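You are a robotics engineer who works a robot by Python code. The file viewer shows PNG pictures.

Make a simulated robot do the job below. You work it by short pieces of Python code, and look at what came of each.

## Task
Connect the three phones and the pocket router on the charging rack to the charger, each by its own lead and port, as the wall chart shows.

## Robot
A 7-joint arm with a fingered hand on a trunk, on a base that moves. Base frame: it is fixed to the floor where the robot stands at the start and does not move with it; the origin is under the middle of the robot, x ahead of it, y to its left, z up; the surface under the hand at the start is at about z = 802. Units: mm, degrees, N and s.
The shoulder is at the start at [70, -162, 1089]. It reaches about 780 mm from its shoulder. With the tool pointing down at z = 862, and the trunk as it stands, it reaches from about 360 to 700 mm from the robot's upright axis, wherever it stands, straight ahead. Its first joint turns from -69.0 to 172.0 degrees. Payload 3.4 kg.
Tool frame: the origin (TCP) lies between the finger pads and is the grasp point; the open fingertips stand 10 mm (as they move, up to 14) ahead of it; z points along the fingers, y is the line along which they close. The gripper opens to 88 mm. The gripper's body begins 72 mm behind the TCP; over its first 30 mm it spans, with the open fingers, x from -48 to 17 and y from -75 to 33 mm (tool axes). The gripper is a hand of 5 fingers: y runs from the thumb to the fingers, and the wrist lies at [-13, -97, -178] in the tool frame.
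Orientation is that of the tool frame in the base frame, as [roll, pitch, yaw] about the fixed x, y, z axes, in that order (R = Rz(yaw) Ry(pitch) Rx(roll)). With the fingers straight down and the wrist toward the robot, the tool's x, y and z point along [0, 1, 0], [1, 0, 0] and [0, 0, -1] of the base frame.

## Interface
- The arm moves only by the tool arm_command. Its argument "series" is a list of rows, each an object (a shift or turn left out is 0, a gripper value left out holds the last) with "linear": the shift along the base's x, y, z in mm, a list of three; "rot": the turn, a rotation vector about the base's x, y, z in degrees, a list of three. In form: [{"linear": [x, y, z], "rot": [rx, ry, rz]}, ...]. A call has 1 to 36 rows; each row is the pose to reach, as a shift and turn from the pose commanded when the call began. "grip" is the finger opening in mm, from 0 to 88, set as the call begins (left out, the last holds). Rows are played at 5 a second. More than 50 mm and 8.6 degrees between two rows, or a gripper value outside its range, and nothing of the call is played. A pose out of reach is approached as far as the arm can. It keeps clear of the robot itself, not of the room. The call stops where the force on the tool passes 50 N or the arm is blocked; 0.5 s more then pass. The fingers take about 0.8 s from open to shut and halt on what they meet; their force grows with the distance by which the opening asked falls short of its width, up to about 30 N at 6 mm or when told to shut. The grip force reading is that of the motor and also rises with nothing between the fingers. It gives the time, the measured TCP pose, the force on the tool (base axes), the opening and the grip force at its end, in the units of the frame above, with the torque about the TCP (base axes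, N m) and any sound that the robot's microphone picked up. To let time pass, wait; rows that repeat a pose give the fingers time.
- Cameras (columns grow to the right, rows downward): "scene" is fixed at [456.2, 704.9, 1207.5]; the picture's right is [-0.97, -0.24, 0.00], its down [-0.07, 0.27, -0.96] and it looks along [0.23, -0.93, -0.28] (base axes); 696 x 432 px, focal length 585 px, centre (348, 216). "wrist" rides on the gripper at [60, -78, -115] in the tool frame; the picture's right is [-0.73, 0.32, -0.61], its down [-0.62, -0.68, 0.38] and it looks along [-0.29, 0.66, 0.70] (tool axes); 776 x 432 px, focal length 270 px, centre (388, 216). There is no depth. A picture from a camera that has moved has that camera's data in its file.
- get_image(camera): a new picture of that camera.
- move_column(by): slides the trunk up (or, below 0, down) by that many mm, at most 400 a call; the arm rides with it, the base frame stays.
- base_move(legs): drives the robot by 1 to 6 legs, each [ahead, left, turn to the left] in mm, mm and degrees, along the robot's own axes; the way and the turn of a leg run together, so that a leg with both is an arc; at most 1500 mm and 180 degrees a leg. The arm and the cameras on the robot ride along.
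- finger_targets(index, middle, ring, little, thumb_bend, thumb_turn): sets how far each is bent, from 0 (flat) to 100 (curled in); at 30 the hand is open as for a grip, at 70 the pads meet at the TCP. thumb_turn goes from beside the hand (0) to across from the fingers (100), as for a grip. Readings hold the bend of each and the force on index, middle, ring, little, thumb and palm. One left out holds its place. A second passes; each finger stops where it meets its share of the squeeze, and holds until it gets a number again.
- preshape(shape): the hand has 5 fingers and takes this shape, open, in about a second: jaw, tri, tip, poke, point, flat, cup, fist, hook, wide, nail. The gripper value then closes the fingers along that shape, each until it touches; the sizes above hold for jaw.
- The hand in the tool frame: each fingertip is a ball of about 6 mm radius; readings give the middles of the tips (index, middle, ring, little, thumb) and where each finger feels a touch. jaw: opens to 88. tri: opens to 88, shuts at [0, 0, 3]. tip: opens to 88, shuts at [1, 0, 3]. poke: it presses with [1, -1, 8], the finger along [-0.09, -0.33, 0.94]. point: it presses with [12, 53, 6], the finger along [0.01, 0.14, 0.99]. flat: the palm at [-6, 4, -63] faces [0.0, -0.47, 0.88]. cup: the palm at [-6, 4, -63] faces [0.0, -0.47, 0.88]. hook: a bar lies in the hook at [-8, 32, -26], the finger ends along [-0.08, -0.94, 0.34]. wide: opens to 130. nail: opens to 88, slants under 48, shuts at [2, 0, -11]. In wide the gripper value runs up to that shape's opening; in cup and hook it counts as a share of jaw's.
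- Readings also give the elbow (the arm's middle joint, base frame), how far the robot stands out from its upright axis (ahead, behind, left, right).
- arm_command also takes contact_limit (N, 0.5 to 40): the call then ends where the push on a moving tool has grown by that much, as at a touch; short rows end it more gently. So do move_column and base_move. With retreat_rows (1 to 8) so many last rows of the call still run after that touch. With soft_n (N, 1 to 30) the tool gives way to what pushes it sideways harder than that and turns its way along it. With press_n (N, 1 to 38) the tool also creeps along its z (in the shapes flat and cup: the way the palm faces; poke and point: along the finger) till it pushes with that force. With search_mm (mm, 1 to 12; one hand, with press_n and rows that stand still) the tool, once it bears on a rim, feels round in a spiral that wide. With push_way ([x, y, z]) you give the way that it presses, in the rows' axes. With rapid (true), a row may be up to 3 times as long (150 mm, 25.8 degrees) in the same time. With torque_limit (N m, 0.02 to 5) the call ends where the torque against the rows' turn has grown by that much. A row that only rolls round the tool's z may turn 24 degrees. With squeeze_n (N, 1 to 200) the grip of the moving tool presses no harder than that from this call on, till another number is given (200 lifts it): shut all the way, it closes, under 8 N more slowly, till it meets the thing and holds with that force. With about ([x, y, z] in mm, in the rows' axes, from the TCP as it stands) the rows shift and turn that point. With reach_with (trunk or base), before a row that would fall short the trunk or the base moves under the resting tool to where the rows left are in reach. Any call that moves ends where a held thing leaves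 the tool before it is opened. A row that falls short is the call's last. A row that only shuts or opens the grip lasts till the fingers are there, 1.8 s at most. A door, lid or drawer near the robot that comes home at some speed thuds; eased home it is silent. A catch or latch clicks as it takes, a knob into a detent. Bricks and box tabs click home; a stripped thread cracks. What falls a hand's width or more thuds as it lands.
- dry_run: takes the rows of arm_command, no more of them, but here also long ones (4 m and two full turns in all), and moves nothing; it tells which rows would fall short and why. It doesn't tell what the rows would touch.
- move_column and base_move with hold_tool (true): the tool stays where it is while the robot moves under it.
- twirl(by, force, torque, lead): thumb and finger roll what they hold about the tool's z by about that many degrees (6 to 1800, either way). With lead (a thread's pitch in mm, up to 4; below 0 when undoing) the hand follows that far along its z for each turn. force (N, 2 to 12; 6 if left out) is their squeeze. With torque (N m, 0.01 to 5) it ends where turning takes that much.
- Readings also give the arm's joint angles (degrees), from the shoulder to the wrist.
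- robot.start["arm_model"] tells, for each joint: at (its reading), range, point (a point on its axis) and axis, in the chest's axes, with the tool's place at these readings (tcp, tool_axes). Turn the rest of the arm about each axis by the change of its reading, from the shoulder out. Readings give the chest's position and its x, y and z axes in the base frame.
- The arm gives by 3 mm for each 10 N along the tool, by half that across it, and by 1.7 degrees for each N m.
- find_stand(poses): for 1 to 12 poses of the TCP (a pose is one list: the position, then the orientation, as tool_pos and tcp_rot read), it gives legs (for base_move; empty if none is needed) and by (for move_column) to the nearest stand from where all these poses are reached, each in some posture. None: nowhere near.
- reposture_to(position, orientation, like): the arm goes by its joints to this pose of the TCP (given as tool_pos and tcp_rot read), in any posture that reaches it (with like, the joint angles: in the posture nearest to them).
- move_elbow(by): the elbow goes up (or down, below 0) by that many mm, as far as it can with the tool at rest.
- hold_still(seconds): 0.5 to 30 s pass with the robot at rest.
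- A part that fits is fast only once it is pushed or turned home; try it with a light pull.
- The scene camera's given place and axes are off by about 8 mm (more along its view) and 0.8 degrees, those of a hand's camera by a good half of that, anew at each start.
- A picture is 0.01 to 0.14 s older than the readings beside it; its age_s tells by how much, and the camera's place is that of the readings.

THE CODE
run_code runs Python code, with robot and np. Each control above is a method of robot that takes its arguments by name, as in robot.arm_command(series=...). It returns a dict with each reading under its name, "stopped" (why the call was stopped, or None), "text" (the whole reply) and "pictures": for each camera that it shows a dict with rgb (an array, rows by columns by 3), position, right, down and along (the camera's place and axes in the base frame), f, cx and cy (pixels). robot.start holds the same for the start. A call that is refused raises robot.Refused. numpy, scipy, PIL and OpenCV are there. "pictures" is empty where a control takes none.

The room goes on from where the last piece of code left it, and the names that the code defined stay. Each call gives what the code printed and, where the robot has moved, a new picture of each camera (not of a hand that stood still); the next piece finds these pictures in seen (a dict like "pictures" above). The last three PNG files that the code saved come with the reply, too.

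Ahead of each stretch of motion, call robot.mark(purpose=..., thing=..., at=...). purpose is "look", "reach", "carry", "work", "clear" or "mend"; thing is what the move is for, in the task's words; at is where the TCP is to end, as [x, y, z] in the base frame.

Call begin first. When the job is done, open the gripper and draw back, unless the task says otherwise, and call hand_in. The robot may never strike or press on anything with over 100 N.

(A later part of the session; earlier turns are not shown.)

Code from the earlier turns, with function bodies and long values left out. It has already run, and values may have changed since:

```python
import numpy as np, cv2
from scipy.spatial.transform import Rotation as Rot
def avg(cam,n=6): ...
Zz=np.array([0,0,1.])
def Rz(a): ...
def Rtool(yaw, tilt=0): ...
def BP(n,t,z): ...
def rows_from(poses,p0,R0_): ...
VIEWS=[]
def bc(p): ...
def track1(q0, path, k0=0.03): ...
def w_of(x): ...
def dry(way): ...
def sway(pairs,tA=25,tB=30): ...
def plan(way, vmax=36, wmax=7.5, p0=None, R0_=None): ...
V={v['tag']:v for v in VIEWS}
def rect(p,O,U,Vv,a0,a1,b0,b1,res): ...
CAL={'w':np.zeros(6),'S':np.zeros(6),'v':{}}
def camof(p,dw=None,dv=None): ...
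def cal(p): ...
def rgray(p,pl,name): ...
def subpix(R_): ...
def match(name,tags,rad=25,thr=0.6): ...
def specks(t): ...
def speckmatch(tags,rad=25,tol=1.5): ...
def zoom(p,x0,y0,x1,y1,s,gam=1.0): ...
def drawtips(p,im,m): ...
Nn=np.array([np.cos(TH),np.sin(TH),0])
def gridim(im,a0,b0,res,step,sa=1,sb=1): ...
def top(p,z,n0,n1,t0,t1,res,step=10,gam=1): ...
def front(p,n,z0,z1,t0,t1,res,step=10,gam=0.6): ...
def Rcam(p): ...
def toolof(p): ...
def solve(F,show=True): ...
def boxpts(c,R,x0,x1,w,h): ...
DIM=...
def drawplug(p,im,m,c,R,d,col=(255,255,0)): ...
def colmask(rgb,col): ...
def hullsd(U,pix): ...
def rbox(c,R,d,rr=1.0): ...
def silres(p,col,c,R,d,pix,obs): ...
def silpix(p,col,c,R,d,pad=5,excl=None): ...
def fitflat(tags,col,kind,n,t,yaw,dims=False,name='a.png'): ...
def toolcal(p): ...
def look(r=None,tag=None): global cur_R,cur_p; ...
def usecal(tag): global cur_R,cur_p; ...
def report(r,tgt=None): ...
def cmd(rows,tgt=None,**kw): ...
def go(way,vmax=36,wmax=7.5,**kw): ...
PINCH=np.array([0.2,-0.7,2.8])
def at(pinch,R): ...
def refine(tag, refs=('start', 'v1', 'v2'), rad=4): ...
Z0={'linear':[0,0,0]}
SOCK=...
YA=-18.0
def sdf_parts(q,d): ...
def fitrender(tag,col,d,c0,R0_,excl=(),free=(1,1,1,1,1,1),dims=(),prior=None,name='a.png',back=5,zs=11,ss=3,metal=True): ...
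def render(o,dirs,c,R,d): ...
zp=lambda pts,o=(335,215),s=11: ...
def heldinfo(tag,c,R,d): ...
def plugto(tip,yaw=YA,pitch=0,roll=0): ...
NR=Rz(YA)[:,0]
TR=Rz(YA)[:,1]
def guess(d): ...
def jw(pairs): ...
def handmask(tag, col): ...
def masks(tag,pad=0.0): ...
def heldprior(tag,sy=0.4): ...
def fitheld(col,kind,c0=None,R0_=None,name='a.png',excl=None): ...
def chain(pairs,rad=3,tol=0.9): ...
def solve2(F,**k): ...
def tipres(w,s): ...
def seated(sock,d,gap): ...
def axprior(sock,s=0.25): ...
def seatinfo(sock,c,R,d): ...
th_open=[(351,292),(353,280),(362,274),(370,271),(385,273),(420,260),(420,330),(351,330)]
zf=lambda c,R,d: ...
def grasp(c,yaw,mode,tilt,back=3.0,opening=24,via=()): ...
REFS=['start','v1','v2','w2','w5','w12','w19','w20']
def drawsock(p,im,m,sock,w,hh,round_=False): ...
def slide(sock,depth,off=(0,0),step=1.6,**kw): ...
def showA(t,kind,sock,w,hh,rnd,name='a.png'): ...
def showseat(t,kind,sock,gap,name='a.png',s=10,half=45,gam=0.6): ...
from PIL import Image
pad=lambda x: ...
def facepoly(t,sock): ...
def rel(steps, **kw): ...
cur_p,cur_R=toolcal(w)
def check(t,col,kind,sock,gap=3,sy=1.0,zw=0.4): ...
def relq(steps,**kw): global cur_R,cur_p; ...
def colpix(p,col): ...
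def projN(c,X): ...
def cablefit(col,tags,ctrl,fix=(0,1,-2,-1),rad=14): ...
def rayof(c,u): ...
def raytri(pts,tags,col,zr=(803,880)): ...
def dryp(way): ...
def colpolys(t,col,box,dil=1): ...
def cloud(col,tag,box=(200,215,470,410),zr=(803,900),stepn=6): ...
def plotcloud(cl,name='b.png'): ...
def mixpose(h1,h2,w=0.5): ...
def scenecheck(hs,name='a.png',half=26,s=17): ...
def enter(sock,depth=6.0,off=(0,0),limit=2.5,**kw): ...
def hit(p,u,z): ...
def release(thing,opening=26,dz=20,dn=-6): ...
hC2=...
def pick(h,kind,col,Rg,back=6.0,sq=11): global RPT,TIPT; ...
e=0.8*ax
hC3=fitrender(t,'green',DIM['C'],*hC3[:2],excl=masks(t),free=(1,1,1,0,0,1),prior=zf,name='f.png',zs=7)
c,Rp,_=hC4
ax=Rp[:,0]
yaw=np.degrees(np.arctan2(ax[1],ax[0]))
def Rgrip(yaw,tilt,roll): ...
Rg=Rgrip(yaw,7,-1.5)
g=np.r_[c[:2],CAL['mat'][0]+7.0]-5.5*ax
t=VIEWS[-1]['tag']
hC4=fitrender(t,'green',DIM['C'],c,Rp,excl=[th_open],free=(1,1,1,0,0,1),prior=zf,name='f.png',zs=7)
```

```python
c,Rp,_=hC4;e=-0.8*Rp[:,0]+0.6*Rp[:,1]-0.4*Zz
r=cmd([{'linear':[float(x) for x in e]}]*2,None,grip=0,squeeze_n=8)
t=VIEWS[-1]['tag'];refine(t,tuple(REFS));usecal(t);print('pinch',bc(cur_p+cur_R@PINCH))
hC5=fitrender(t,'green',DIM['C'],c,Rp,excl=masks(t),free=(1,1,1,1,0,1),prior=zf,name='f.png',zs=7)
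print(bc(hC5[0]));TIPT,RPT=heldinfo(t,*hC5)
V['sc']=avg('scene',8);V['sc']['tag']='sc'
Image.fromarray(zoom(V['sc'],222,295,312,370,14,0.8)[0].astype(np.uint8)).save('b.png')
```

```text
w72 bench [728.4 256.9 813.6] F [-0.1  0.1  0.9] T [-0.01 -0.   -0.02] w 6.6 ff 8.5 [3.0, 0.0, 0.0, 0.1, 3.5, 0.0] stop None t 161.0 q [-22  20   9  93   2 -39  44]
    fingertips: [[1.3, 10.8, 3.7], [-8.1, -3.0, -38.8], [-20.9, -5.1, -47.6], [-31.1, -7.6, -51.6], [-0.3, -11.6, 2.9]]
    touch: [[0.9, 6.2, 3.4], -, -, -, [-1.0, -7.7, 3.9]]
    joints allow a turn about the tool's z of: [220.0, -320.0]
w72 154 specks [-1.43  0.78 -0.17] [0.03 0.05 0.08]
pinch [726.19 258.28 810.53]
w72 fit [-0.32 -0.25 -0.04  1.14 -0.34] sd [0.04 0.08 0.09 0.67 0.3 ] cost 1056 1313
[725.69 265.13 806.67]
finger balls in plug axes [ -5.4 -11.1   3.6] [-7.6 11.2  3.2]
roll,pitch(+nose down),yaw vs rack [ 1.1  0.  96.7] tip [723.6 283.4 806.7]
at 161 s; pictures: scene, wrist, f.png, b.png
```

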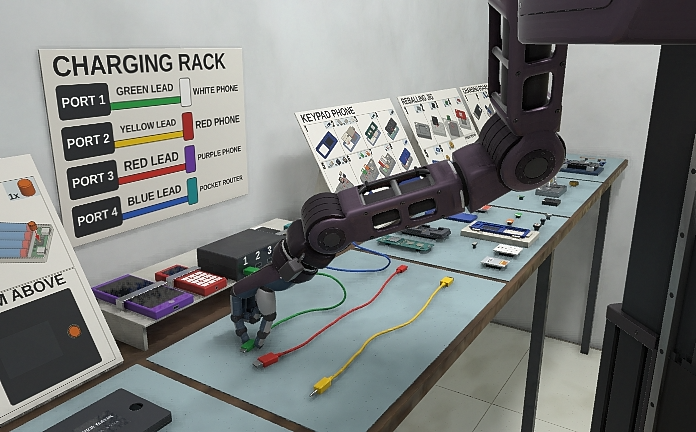

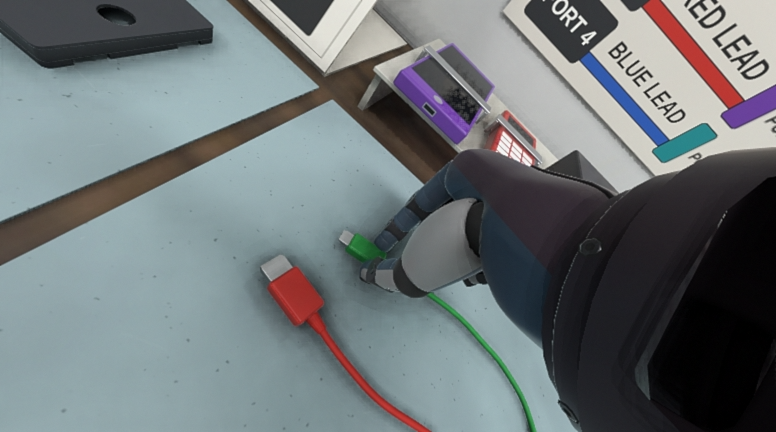

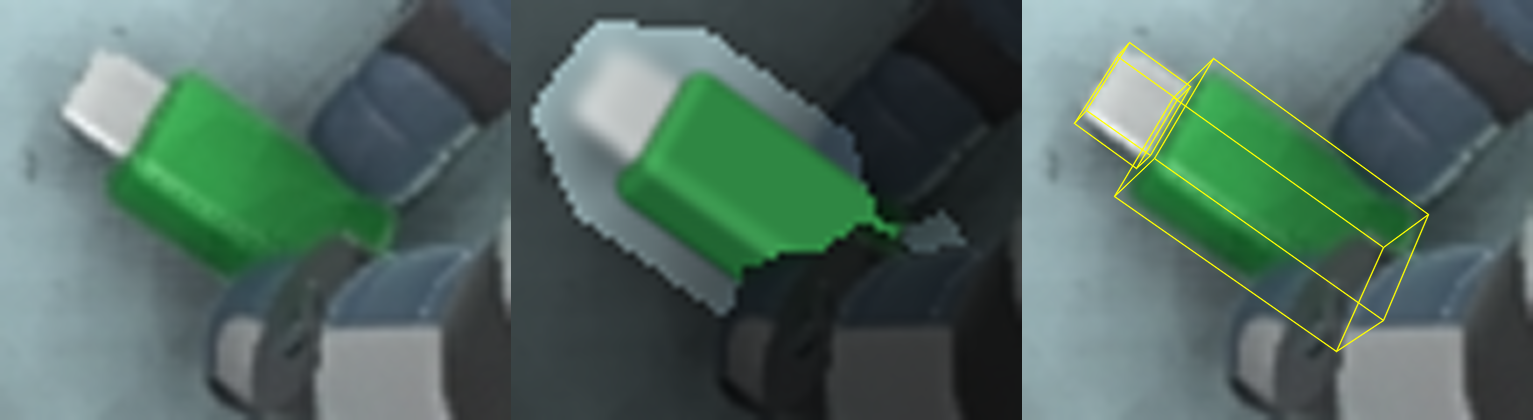

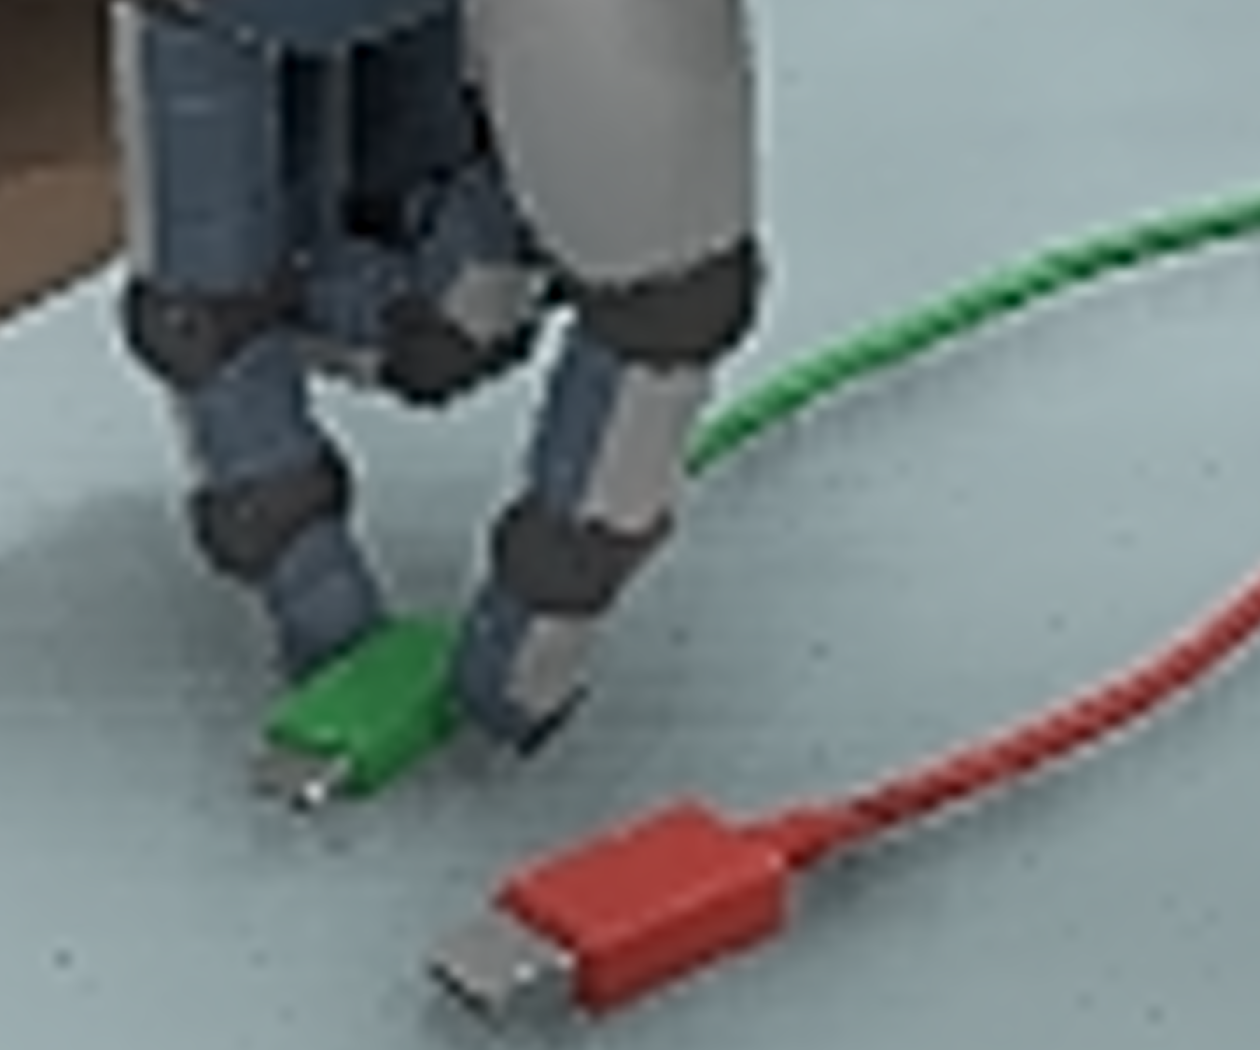

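```python
SOCK['white']=(831.4,-14.0,849.6)
s=BP(*SOCK['white'])
pin=cur_p+cur_R@PINCH
way=[at(pin+22*Zz,cur_R),at(BP(735,232,885),Rtool(58,7)),at(BP(752,150,925),Rtool(18,7)),at(BP(765,50,915),Rtool(-8,7)),at(BP(782,-10,876),Rtool(-16,7)),plugto(s-14*NR+2*Zz),plugto(s-5*NR)]
rows=plan(way,vmax=26,wmax=7);d=robot.dry_run(series=rows)['text'];print(len(rows),d[:300])
if d.startswith('every'):
    robot.mark(purpose='carry',thing='green lead, USB-C plug to the white phone',at=[float(x) for x in plugto(s+6.5*NR)[0]])
    r=cmd(rows,way[-1],squeeze_n=11)
    t=VIEWS[-1]['tag'];refine(t,tuple(REFS));usecal(t);print('tip as before',bc(cur_p+cur_R@TIPT),SOCK['white'])
    hC6=fitrender(t,'green',DIM['C'],*guess(DIM['C']),excl=masks(t),prior=heldprior(t),name='f.png',zs=7);_=heldinfo(t,*hC6)
    showA(t,'C','white',10.3,4.4,False,name='a.png')
```

```text
20 every row is in reach
fingertips at the last pose, as now bent (base frame): [[756.0, -268.0, 853.0], [748.0, -250.0, 895.0], [735.0, -243.0, 900.0], [725.0, -239.0, 903.0], [761.0, -248.0, 852.0]]
w73 err [ 0.3  0.9 -1.4] [ 0.   0.3 -0.1] bench [800.9 -13.2 854.8] F [ 0.2  0.6 -0.2] T [ 0.02  0.01 -0.01] w 8.0 ff 11.0 [9.9, 0.0, 0.1, 0.0, 10.0, 0.0] stop None t 165.6 q [ 14  12  72  70 -46 -64  74]
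    fingertips: [[1.9, 9.5, 2.8], [-7.1, -2.0, -49.3], [-20.8, -4.2, -54.1], [-31.3, -5.4, -58.9], [1.7, -10.6, 3.1]]
    touch: [[2.0, 6.2, 3.1], -, -, -, [1.7, -6.9, 2.8]]
    joints allow a turn about the tool's z of: [60.0, -90.0]
w73 231 specks [1.03 0.75 0.76] [-0.01  0.04  0.04]
tip as before [827.68 -12.45 848.86] (831.4, -14.0, 849.6)
w73 fit [  1.53  -3.24  -3.43 -13.82  -8.71   1.35] sd [0.05 0.16 0.2  0.83 0.55 0.34] cost 893 1151
finger balls in plug axes [-5.5 -8.2  7.1] [-5.5 11.5 10.7]
roll,pitch(+nose down),yaw vs rack [-14.1  -8.1   2.3] tip [829.  -14.9 848.1]
at 166 s; pictures: scene, wrist, f.png, a.png
```

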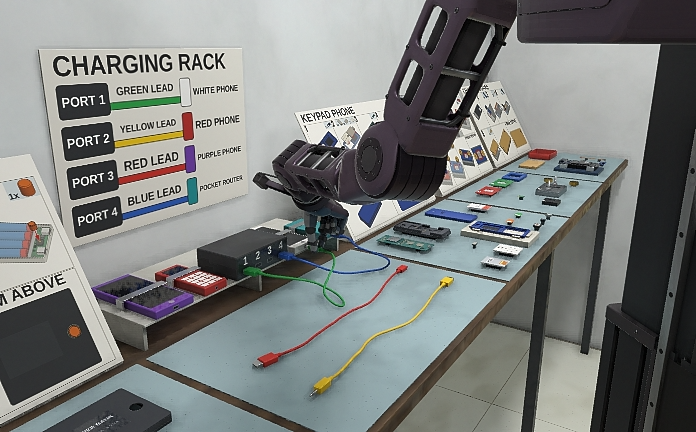

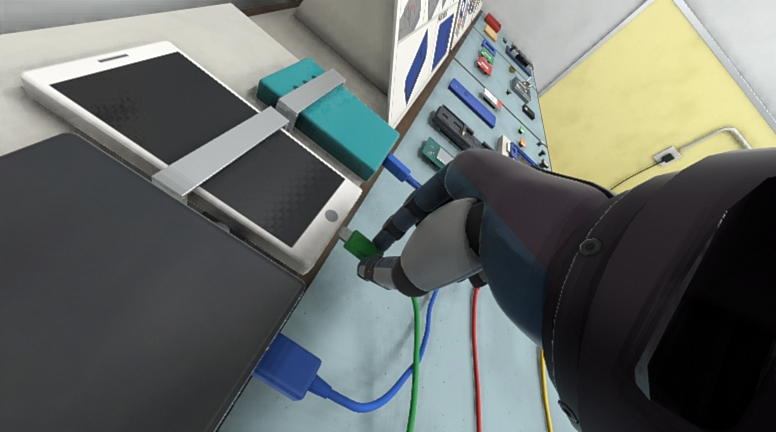

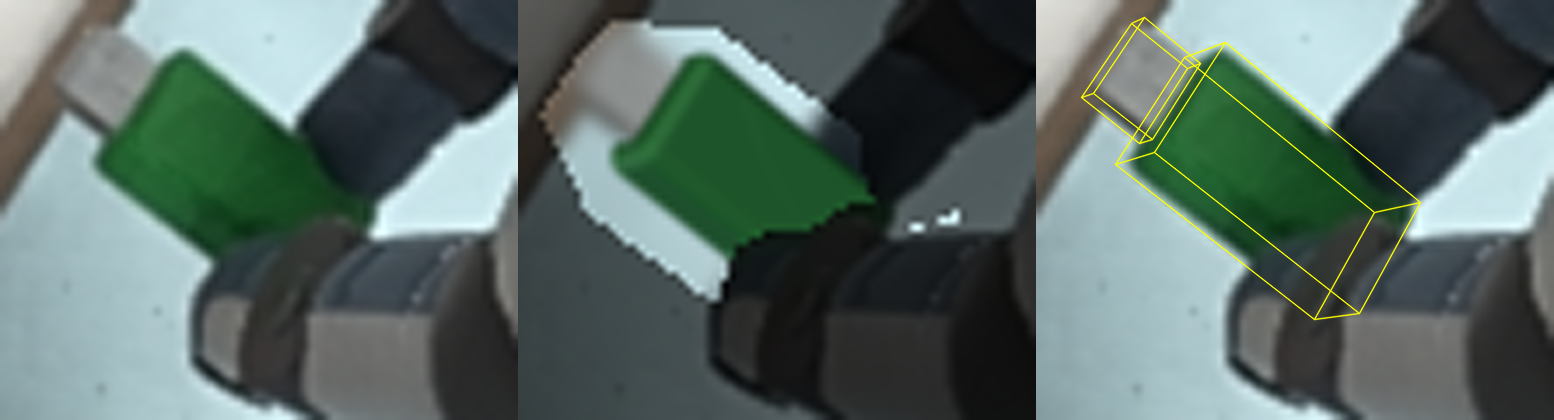

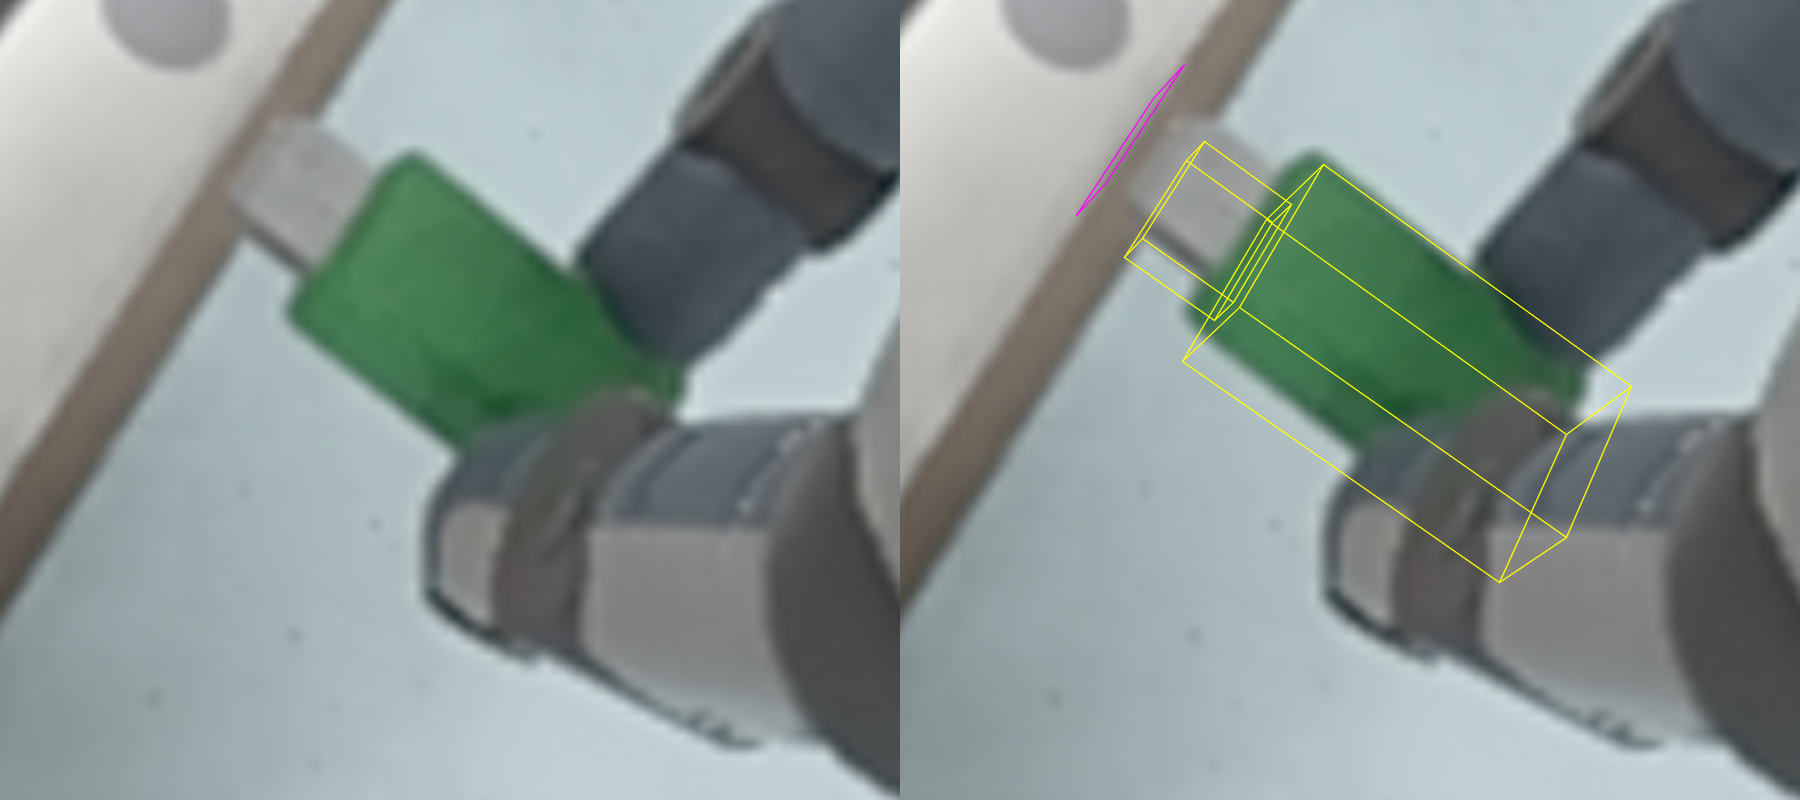

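```python
def pinchprior(t,zrel,sy=0.12,sz=0.12,y0=0.0):
    tp,tR=toolcal(V[t]);mid=tp+tR@((V[t]['tips'][0]+V[t]['tips'][4])/2)
    return lambda c,R,d:np.array([((mid-c)@R[:,1]-y0)/sy,((mid-c)@R[:,2]-zrel)/sz])
t='w73'
for zrel,s_ in((3.4,0.05),(3.4,0.15),(4.4,0.05)):
    hh=fitrender(t,'green',DIM['C'],*guess(DIM['C']),excl=masks(t),prior=pinchprior(t,zrel,s_,s_),name='f%d.png'%(zrel*10+s_*100),zs=7);_=heldinfo(t,*hh)
    if zrel==3.4 and s_==0.05:hC6=hh
V['sc']=avg('scene',24);V['sc']['tag']='sc'
scenecheck([(*guess(DIM['C']),DIM['C']),hC6])
```

```text
w73 fit [ 1.91  0.05  1.    4.79 -3.11 -2.38] sd [0.04 0.05 0.07 0.54 0.44 0.34] cost 930 1151
finger balls in plug axes [-6.2 -9.8  4.7] [-7.8 10.1  1.8]
roll,pitch(+nose down),yaw vs rack [ 4.8 -2.7 -2.6] tip [829.6 -13.2 850.8]
w73 fit [ 1.88  0.01  1.12  7.61 -2.8  -1.88] sd [0.04 0.09 0.11 0.47 0.4  0.31] cost 894 1151
finger balls in plug axes [-6.3 -9.4  5. ] [-7.7 10.2  1.2]
roll,pitch(+nose down),yaw vs rack [ 7.6 -2.4 -2.2] tip [829.5 -13.1 850.8]
w73 fit [  1.59  -0.92  -0.25 -10.92  -0.64  -3.16] sd [0.05 0.05 0.07 0.81 0.52 0.37] cost 991 1151
finger balls in plug axes [ -5.9 -10.    3. ] [-7.7  9.9  5.6]
roll,pitch(+nose down),yaw vs rack [-11.   -0.6  -3.2] tip [829.2 -14.4 848.9]
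at 167 s; pictures: f39.png, f49.png, a.png
```

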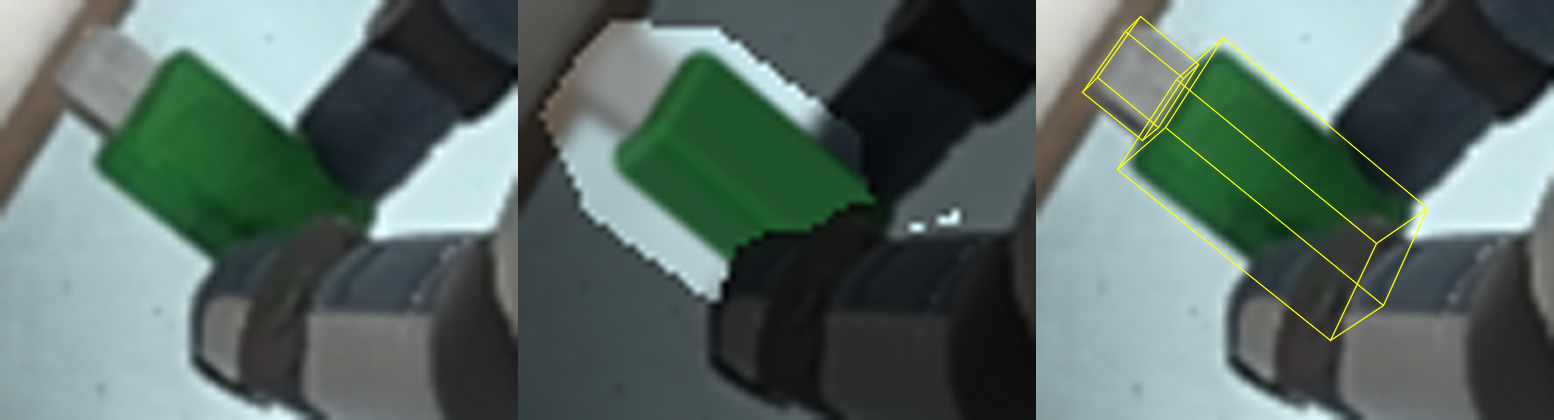

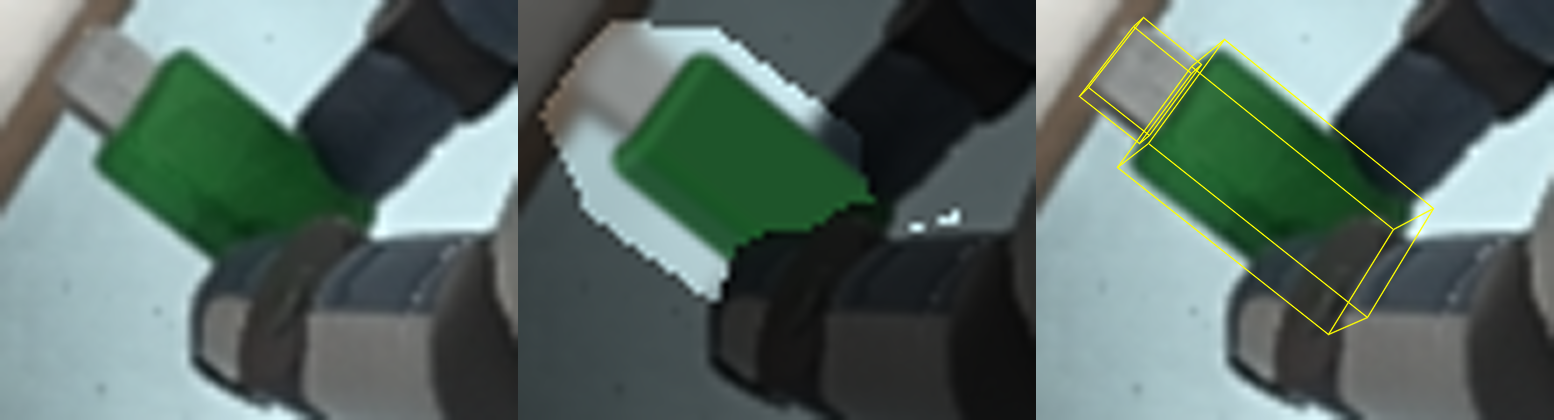

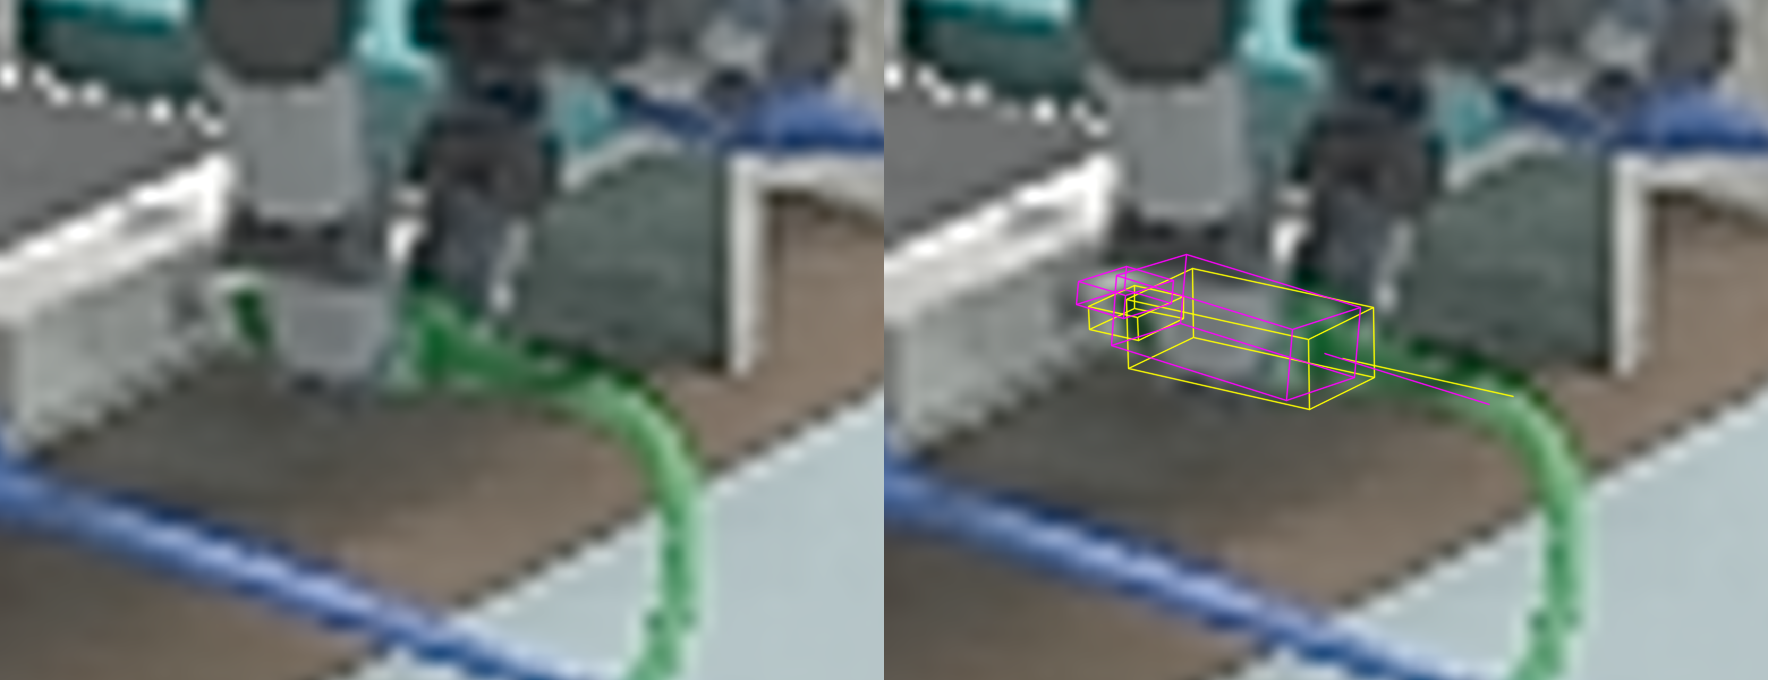

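```python
Rp=Rz(YA)@Rot.from_euler('xyz',[2,-2,-2.5],degrees=True).as_matrix();tip=BP(829.4,-13.4,850.3)
TIPT,RPT=cur_R.T@(tip-cur_p),cur_R.T@Rp
robot.mark(purpose='work',thing='green lead, USB-C plug into the white phone',at=[float(x) for x in plugto(BP(*SOCK['white'])+6.5*NR)[0]])
t=enter('white',5.0)
hC7=fitrender(t,'green',DIM['C'],*guess(DIM['C']),excl=masks(t)+[facepoly(t,'white')],prior=pinchprior(t,3.5,0.1,0.1),name='f.png',zs=7);_=heldinfo(t,*hC7)
showA(t,'C','white',10.3,4.4,False,name='a.png')
V['sc']=avg('scene',16);V['sc']['tag']='sc'
scenecheck([(*guess(DIM['C']),DIM['C']),hC7],name='b.png')
```

```text
w74 err [-3.5 -0.7  1.7] [-0.1  0.  -0. ] bench [805.6 -14.8 857.6] F [-2.3 -0.1  0. ] T [-0.02  0.03  0.  ] w 8.2 ff 10.7 [10.5, 0.0, 0.0, 0.0, 10.6, 0.0] stop stopped in row 6: the force on the tool changed by as much as was asked; the commanded pose now lies on the row's line, as far along as the tool got t 168.8 q [ 14  13  70  68 -47 -64  73]
    fingertips: [[1.9, 9.5, 2.8], [-7.1, -2.0, -49.3], [-20.8, -4.2, -54.1], [-31.3, -5.4, -58.9], [1.5, -11.1, 1.6]]
    touch: [[2.3, 6.7, 3.1], -, -, -, [0.7, -7.6, 3.2]]
    joints allow a turn about the tool's z of: [50.0, -100.0]
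    stopped in row 6: the force on the tool changed by as much as was asked; the commanded pose now lies on the row's line, as far along as the tool got
w74 199 specks [ 0.12  0.34 -0.4 ] [-0.02 -0.09  0.06]
tip (if held as before) [833.32 -14.39 850.87] (831.4, -14.0, 849.6)
w74 fit [-1.13  0.66  0.22  5.06  7.18  1.23] sd [0.04 0.09 0.11 0.62 0.67 0.51] cost 889 1050
finger balls in plug axes [-5.7 -9.9  4.4] [-7.  10.5  1.9]
roll,pitch(+nose down),yaw vs rack [5.1 7.  1.6] tip [832.  -13.2 848.8]
at 169 s; pictures: scene, wrist, f.png, a.png, b.png
```

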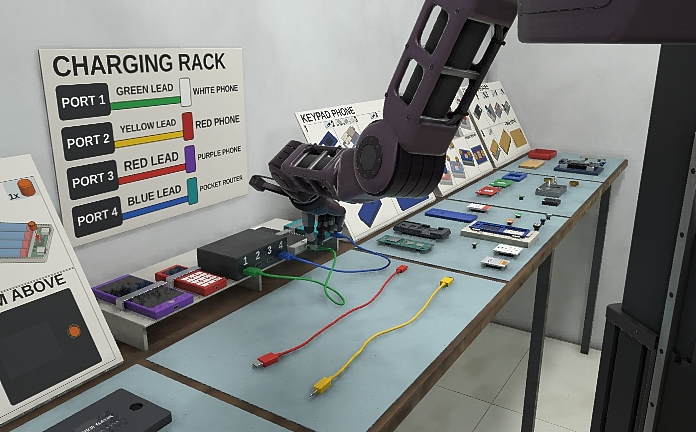

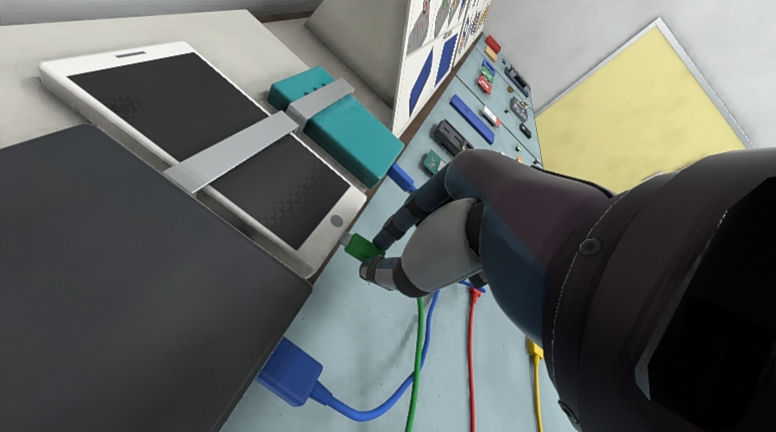

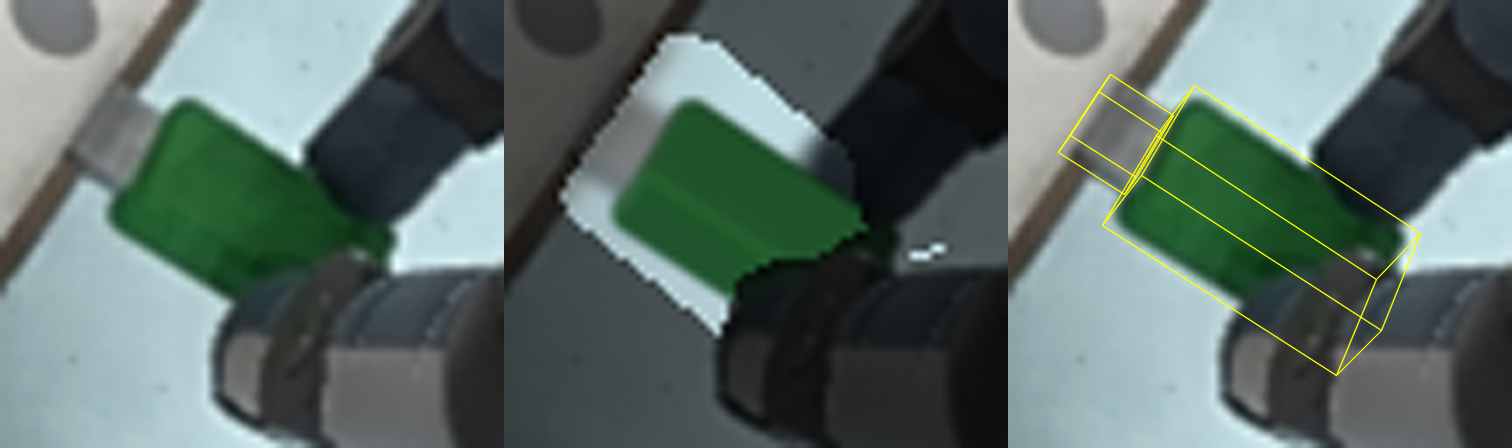

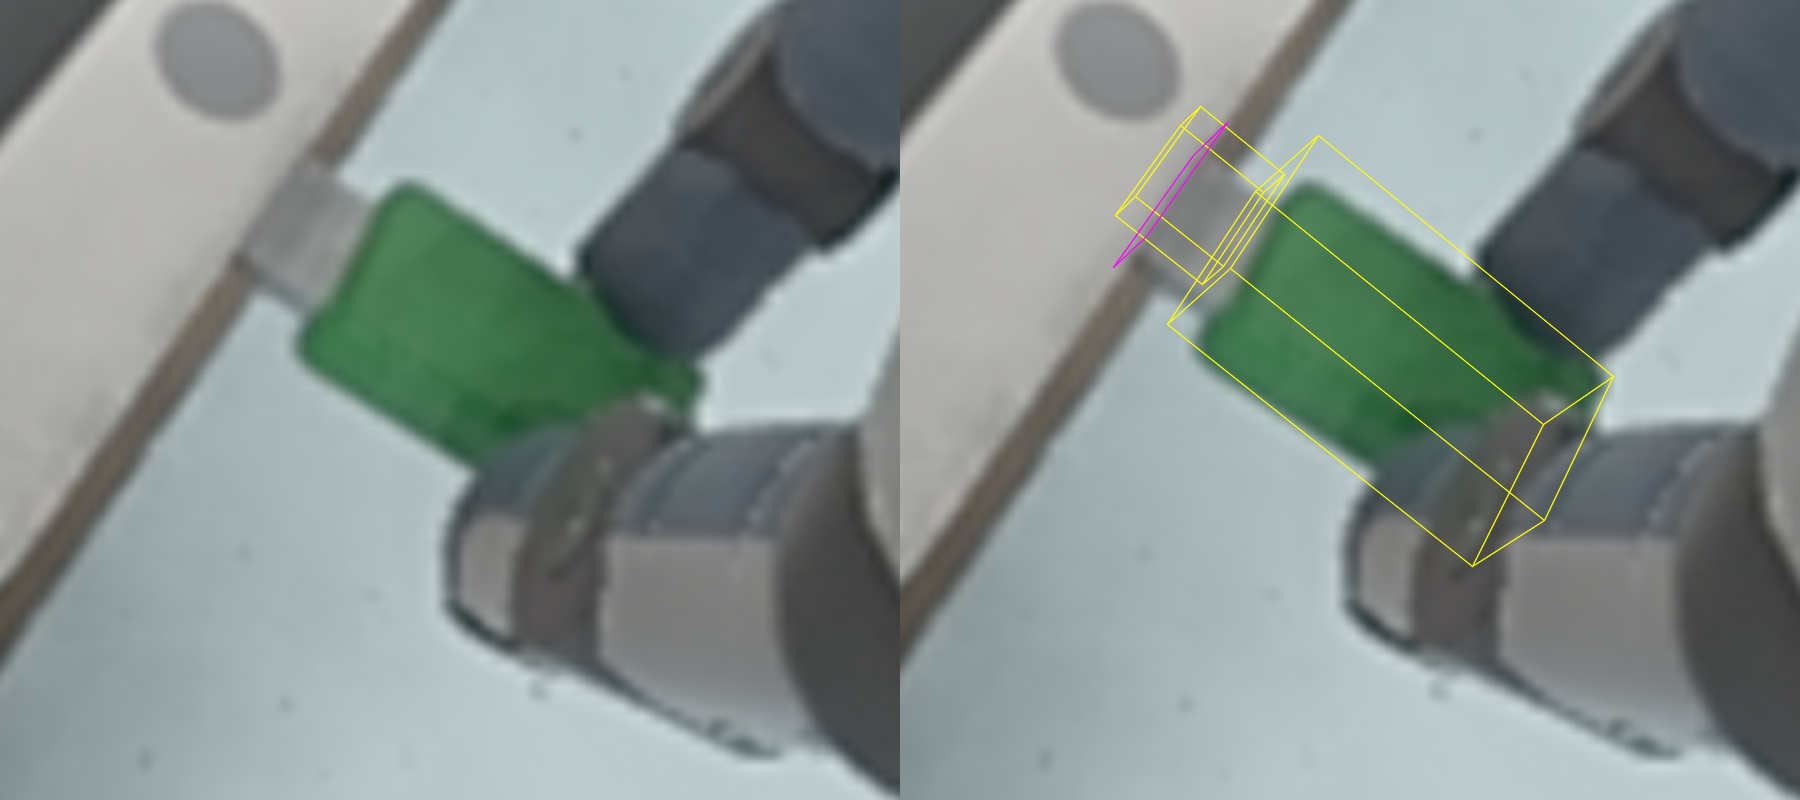

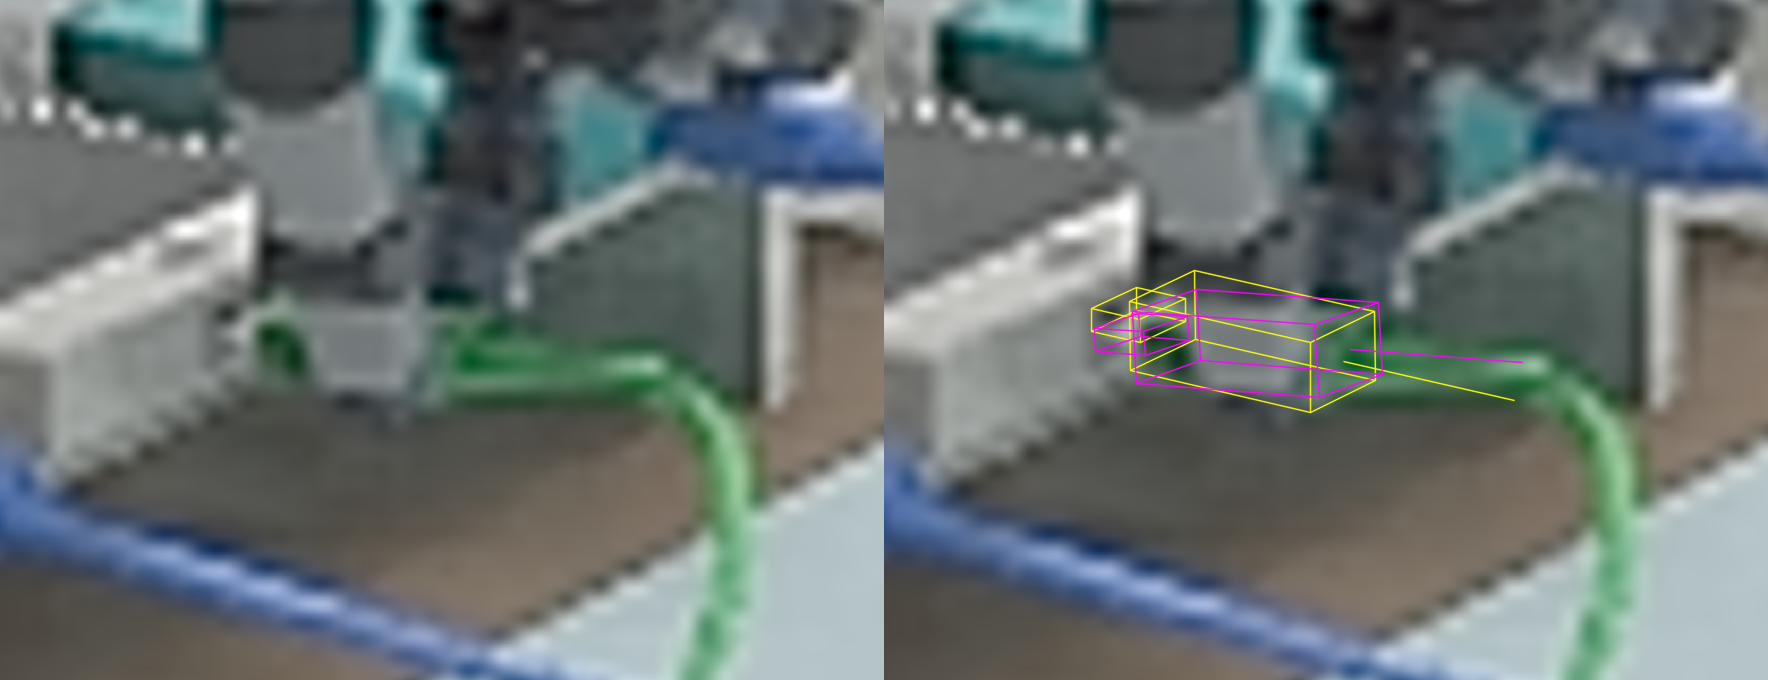

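```python
def sethold(tip,rpy):
    global TIPT,RPT
    Rp=Rz(YA)@Rot.from_euler('xyz',rpy,degrees=True).as_matrix();TIPT,RPT=cur_R.T@(BP(*tip)-cur_p),cur_R.T@Rp
def along(sock,ds,off=(0,0),**kw):
    s=BP(*SOCK[sock])+off[0]*TR+off[1]*Zz
    rows=rows_from([plugto(s+d*NR) for d in ds],cur_p,cur_R)
    r=cmd(rows,plugto(s+ds[-1]*NR),**kw);t=VIEWS[-1]['tag'];refine(t,tuple(REFS));usecal(t);print('tip (if held as before)',bc(cur_p+cur_R@TIPT),SOCK[sock]);return t
sethold((832.0,-13.4,849.0),(3,6,1))
t=along('white',[0.3,0.5,1.5,3,4.5],contact_limit=5)
hC8=fitrender(t,'green',DIM['C'],*guess(DIM['C']),excl=masks(t)+[facepoly(t,'white')],prior=pinchprior(t,3.5,0.1,0.1),name='f.png',zs=7);_=heldinfo(t,*hC8);seatinfo('white',*hC8)
showA(t,'C','white',10.3,4.4,False,name='a.png')
V['sc']=avg('scene',16);V['sc']['tag']='sc'
scenecheck([(*guess(DIM['C']),DIM['C']),hC8],name='b.png')
```

```text
w75 err [-3.7 -1.1 -0.7] [-0.  -0.1  0.2] bench [805.5 -15.5 854.3] F [-4.6 -0.3  0.3] T [ 0.03  0.04 -0.01] w 8.3 ff 10.4 [10.5, 0.1, 0.0, 0.0, 10.4, 0.1] stop stopped in row 5: the force on the tool changed by as much as was asked; the commanded pose now lies on the row's line, as far along as the tool got t 170.8 q [ 13  10  70  69 -50 -58  81]
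    fingertips: [[1.9, 9.5, 2.8], [-7.1, -2.0, -49.3], [-20.8, -4.2, -54.1], [-31.3, -5.4, -58.9], [1.0, -9.9, 2.1]]
    touch: [[2.0, 5.6, 3.7], -, -, -, [1.5, -5.5, 2.7]]
    joints allow a turn about the tool's z of: [70.0, -170.0]
    stopped in row 5: the force on the tool changed by as much as was asked; the commanded pose now lies on the row's line, as far along as the tool got
w75 211 specks [ 0.52  1.24 -0.04] [-0.    0.04  0.06]
tip (if held as before) [832.74 -13.8  848.96] (831.4, -14.0, 849.6)
w75 fit [-0.68 -0.3   0.02  2.38 -0.83  3.46] sd [0.06 0.09 0.1  0.54 0.61 0.51] cost 755 1032
finger balls in plug axes [-5.3 -9.3  4.8] [-6.1  9.9  1.8]
roll,pitch(+nose down),yaw vs rack [ 2.4 -1.   3.7] tip [832.  -13.  849.3]
white gap 5.86 front [825.5 -13.4 849.2] roll,pitch,yaw [ 2.4 -1.   3.7]
at 171 s; pictures: scene, wrist, f.png, a.png, b.png
```

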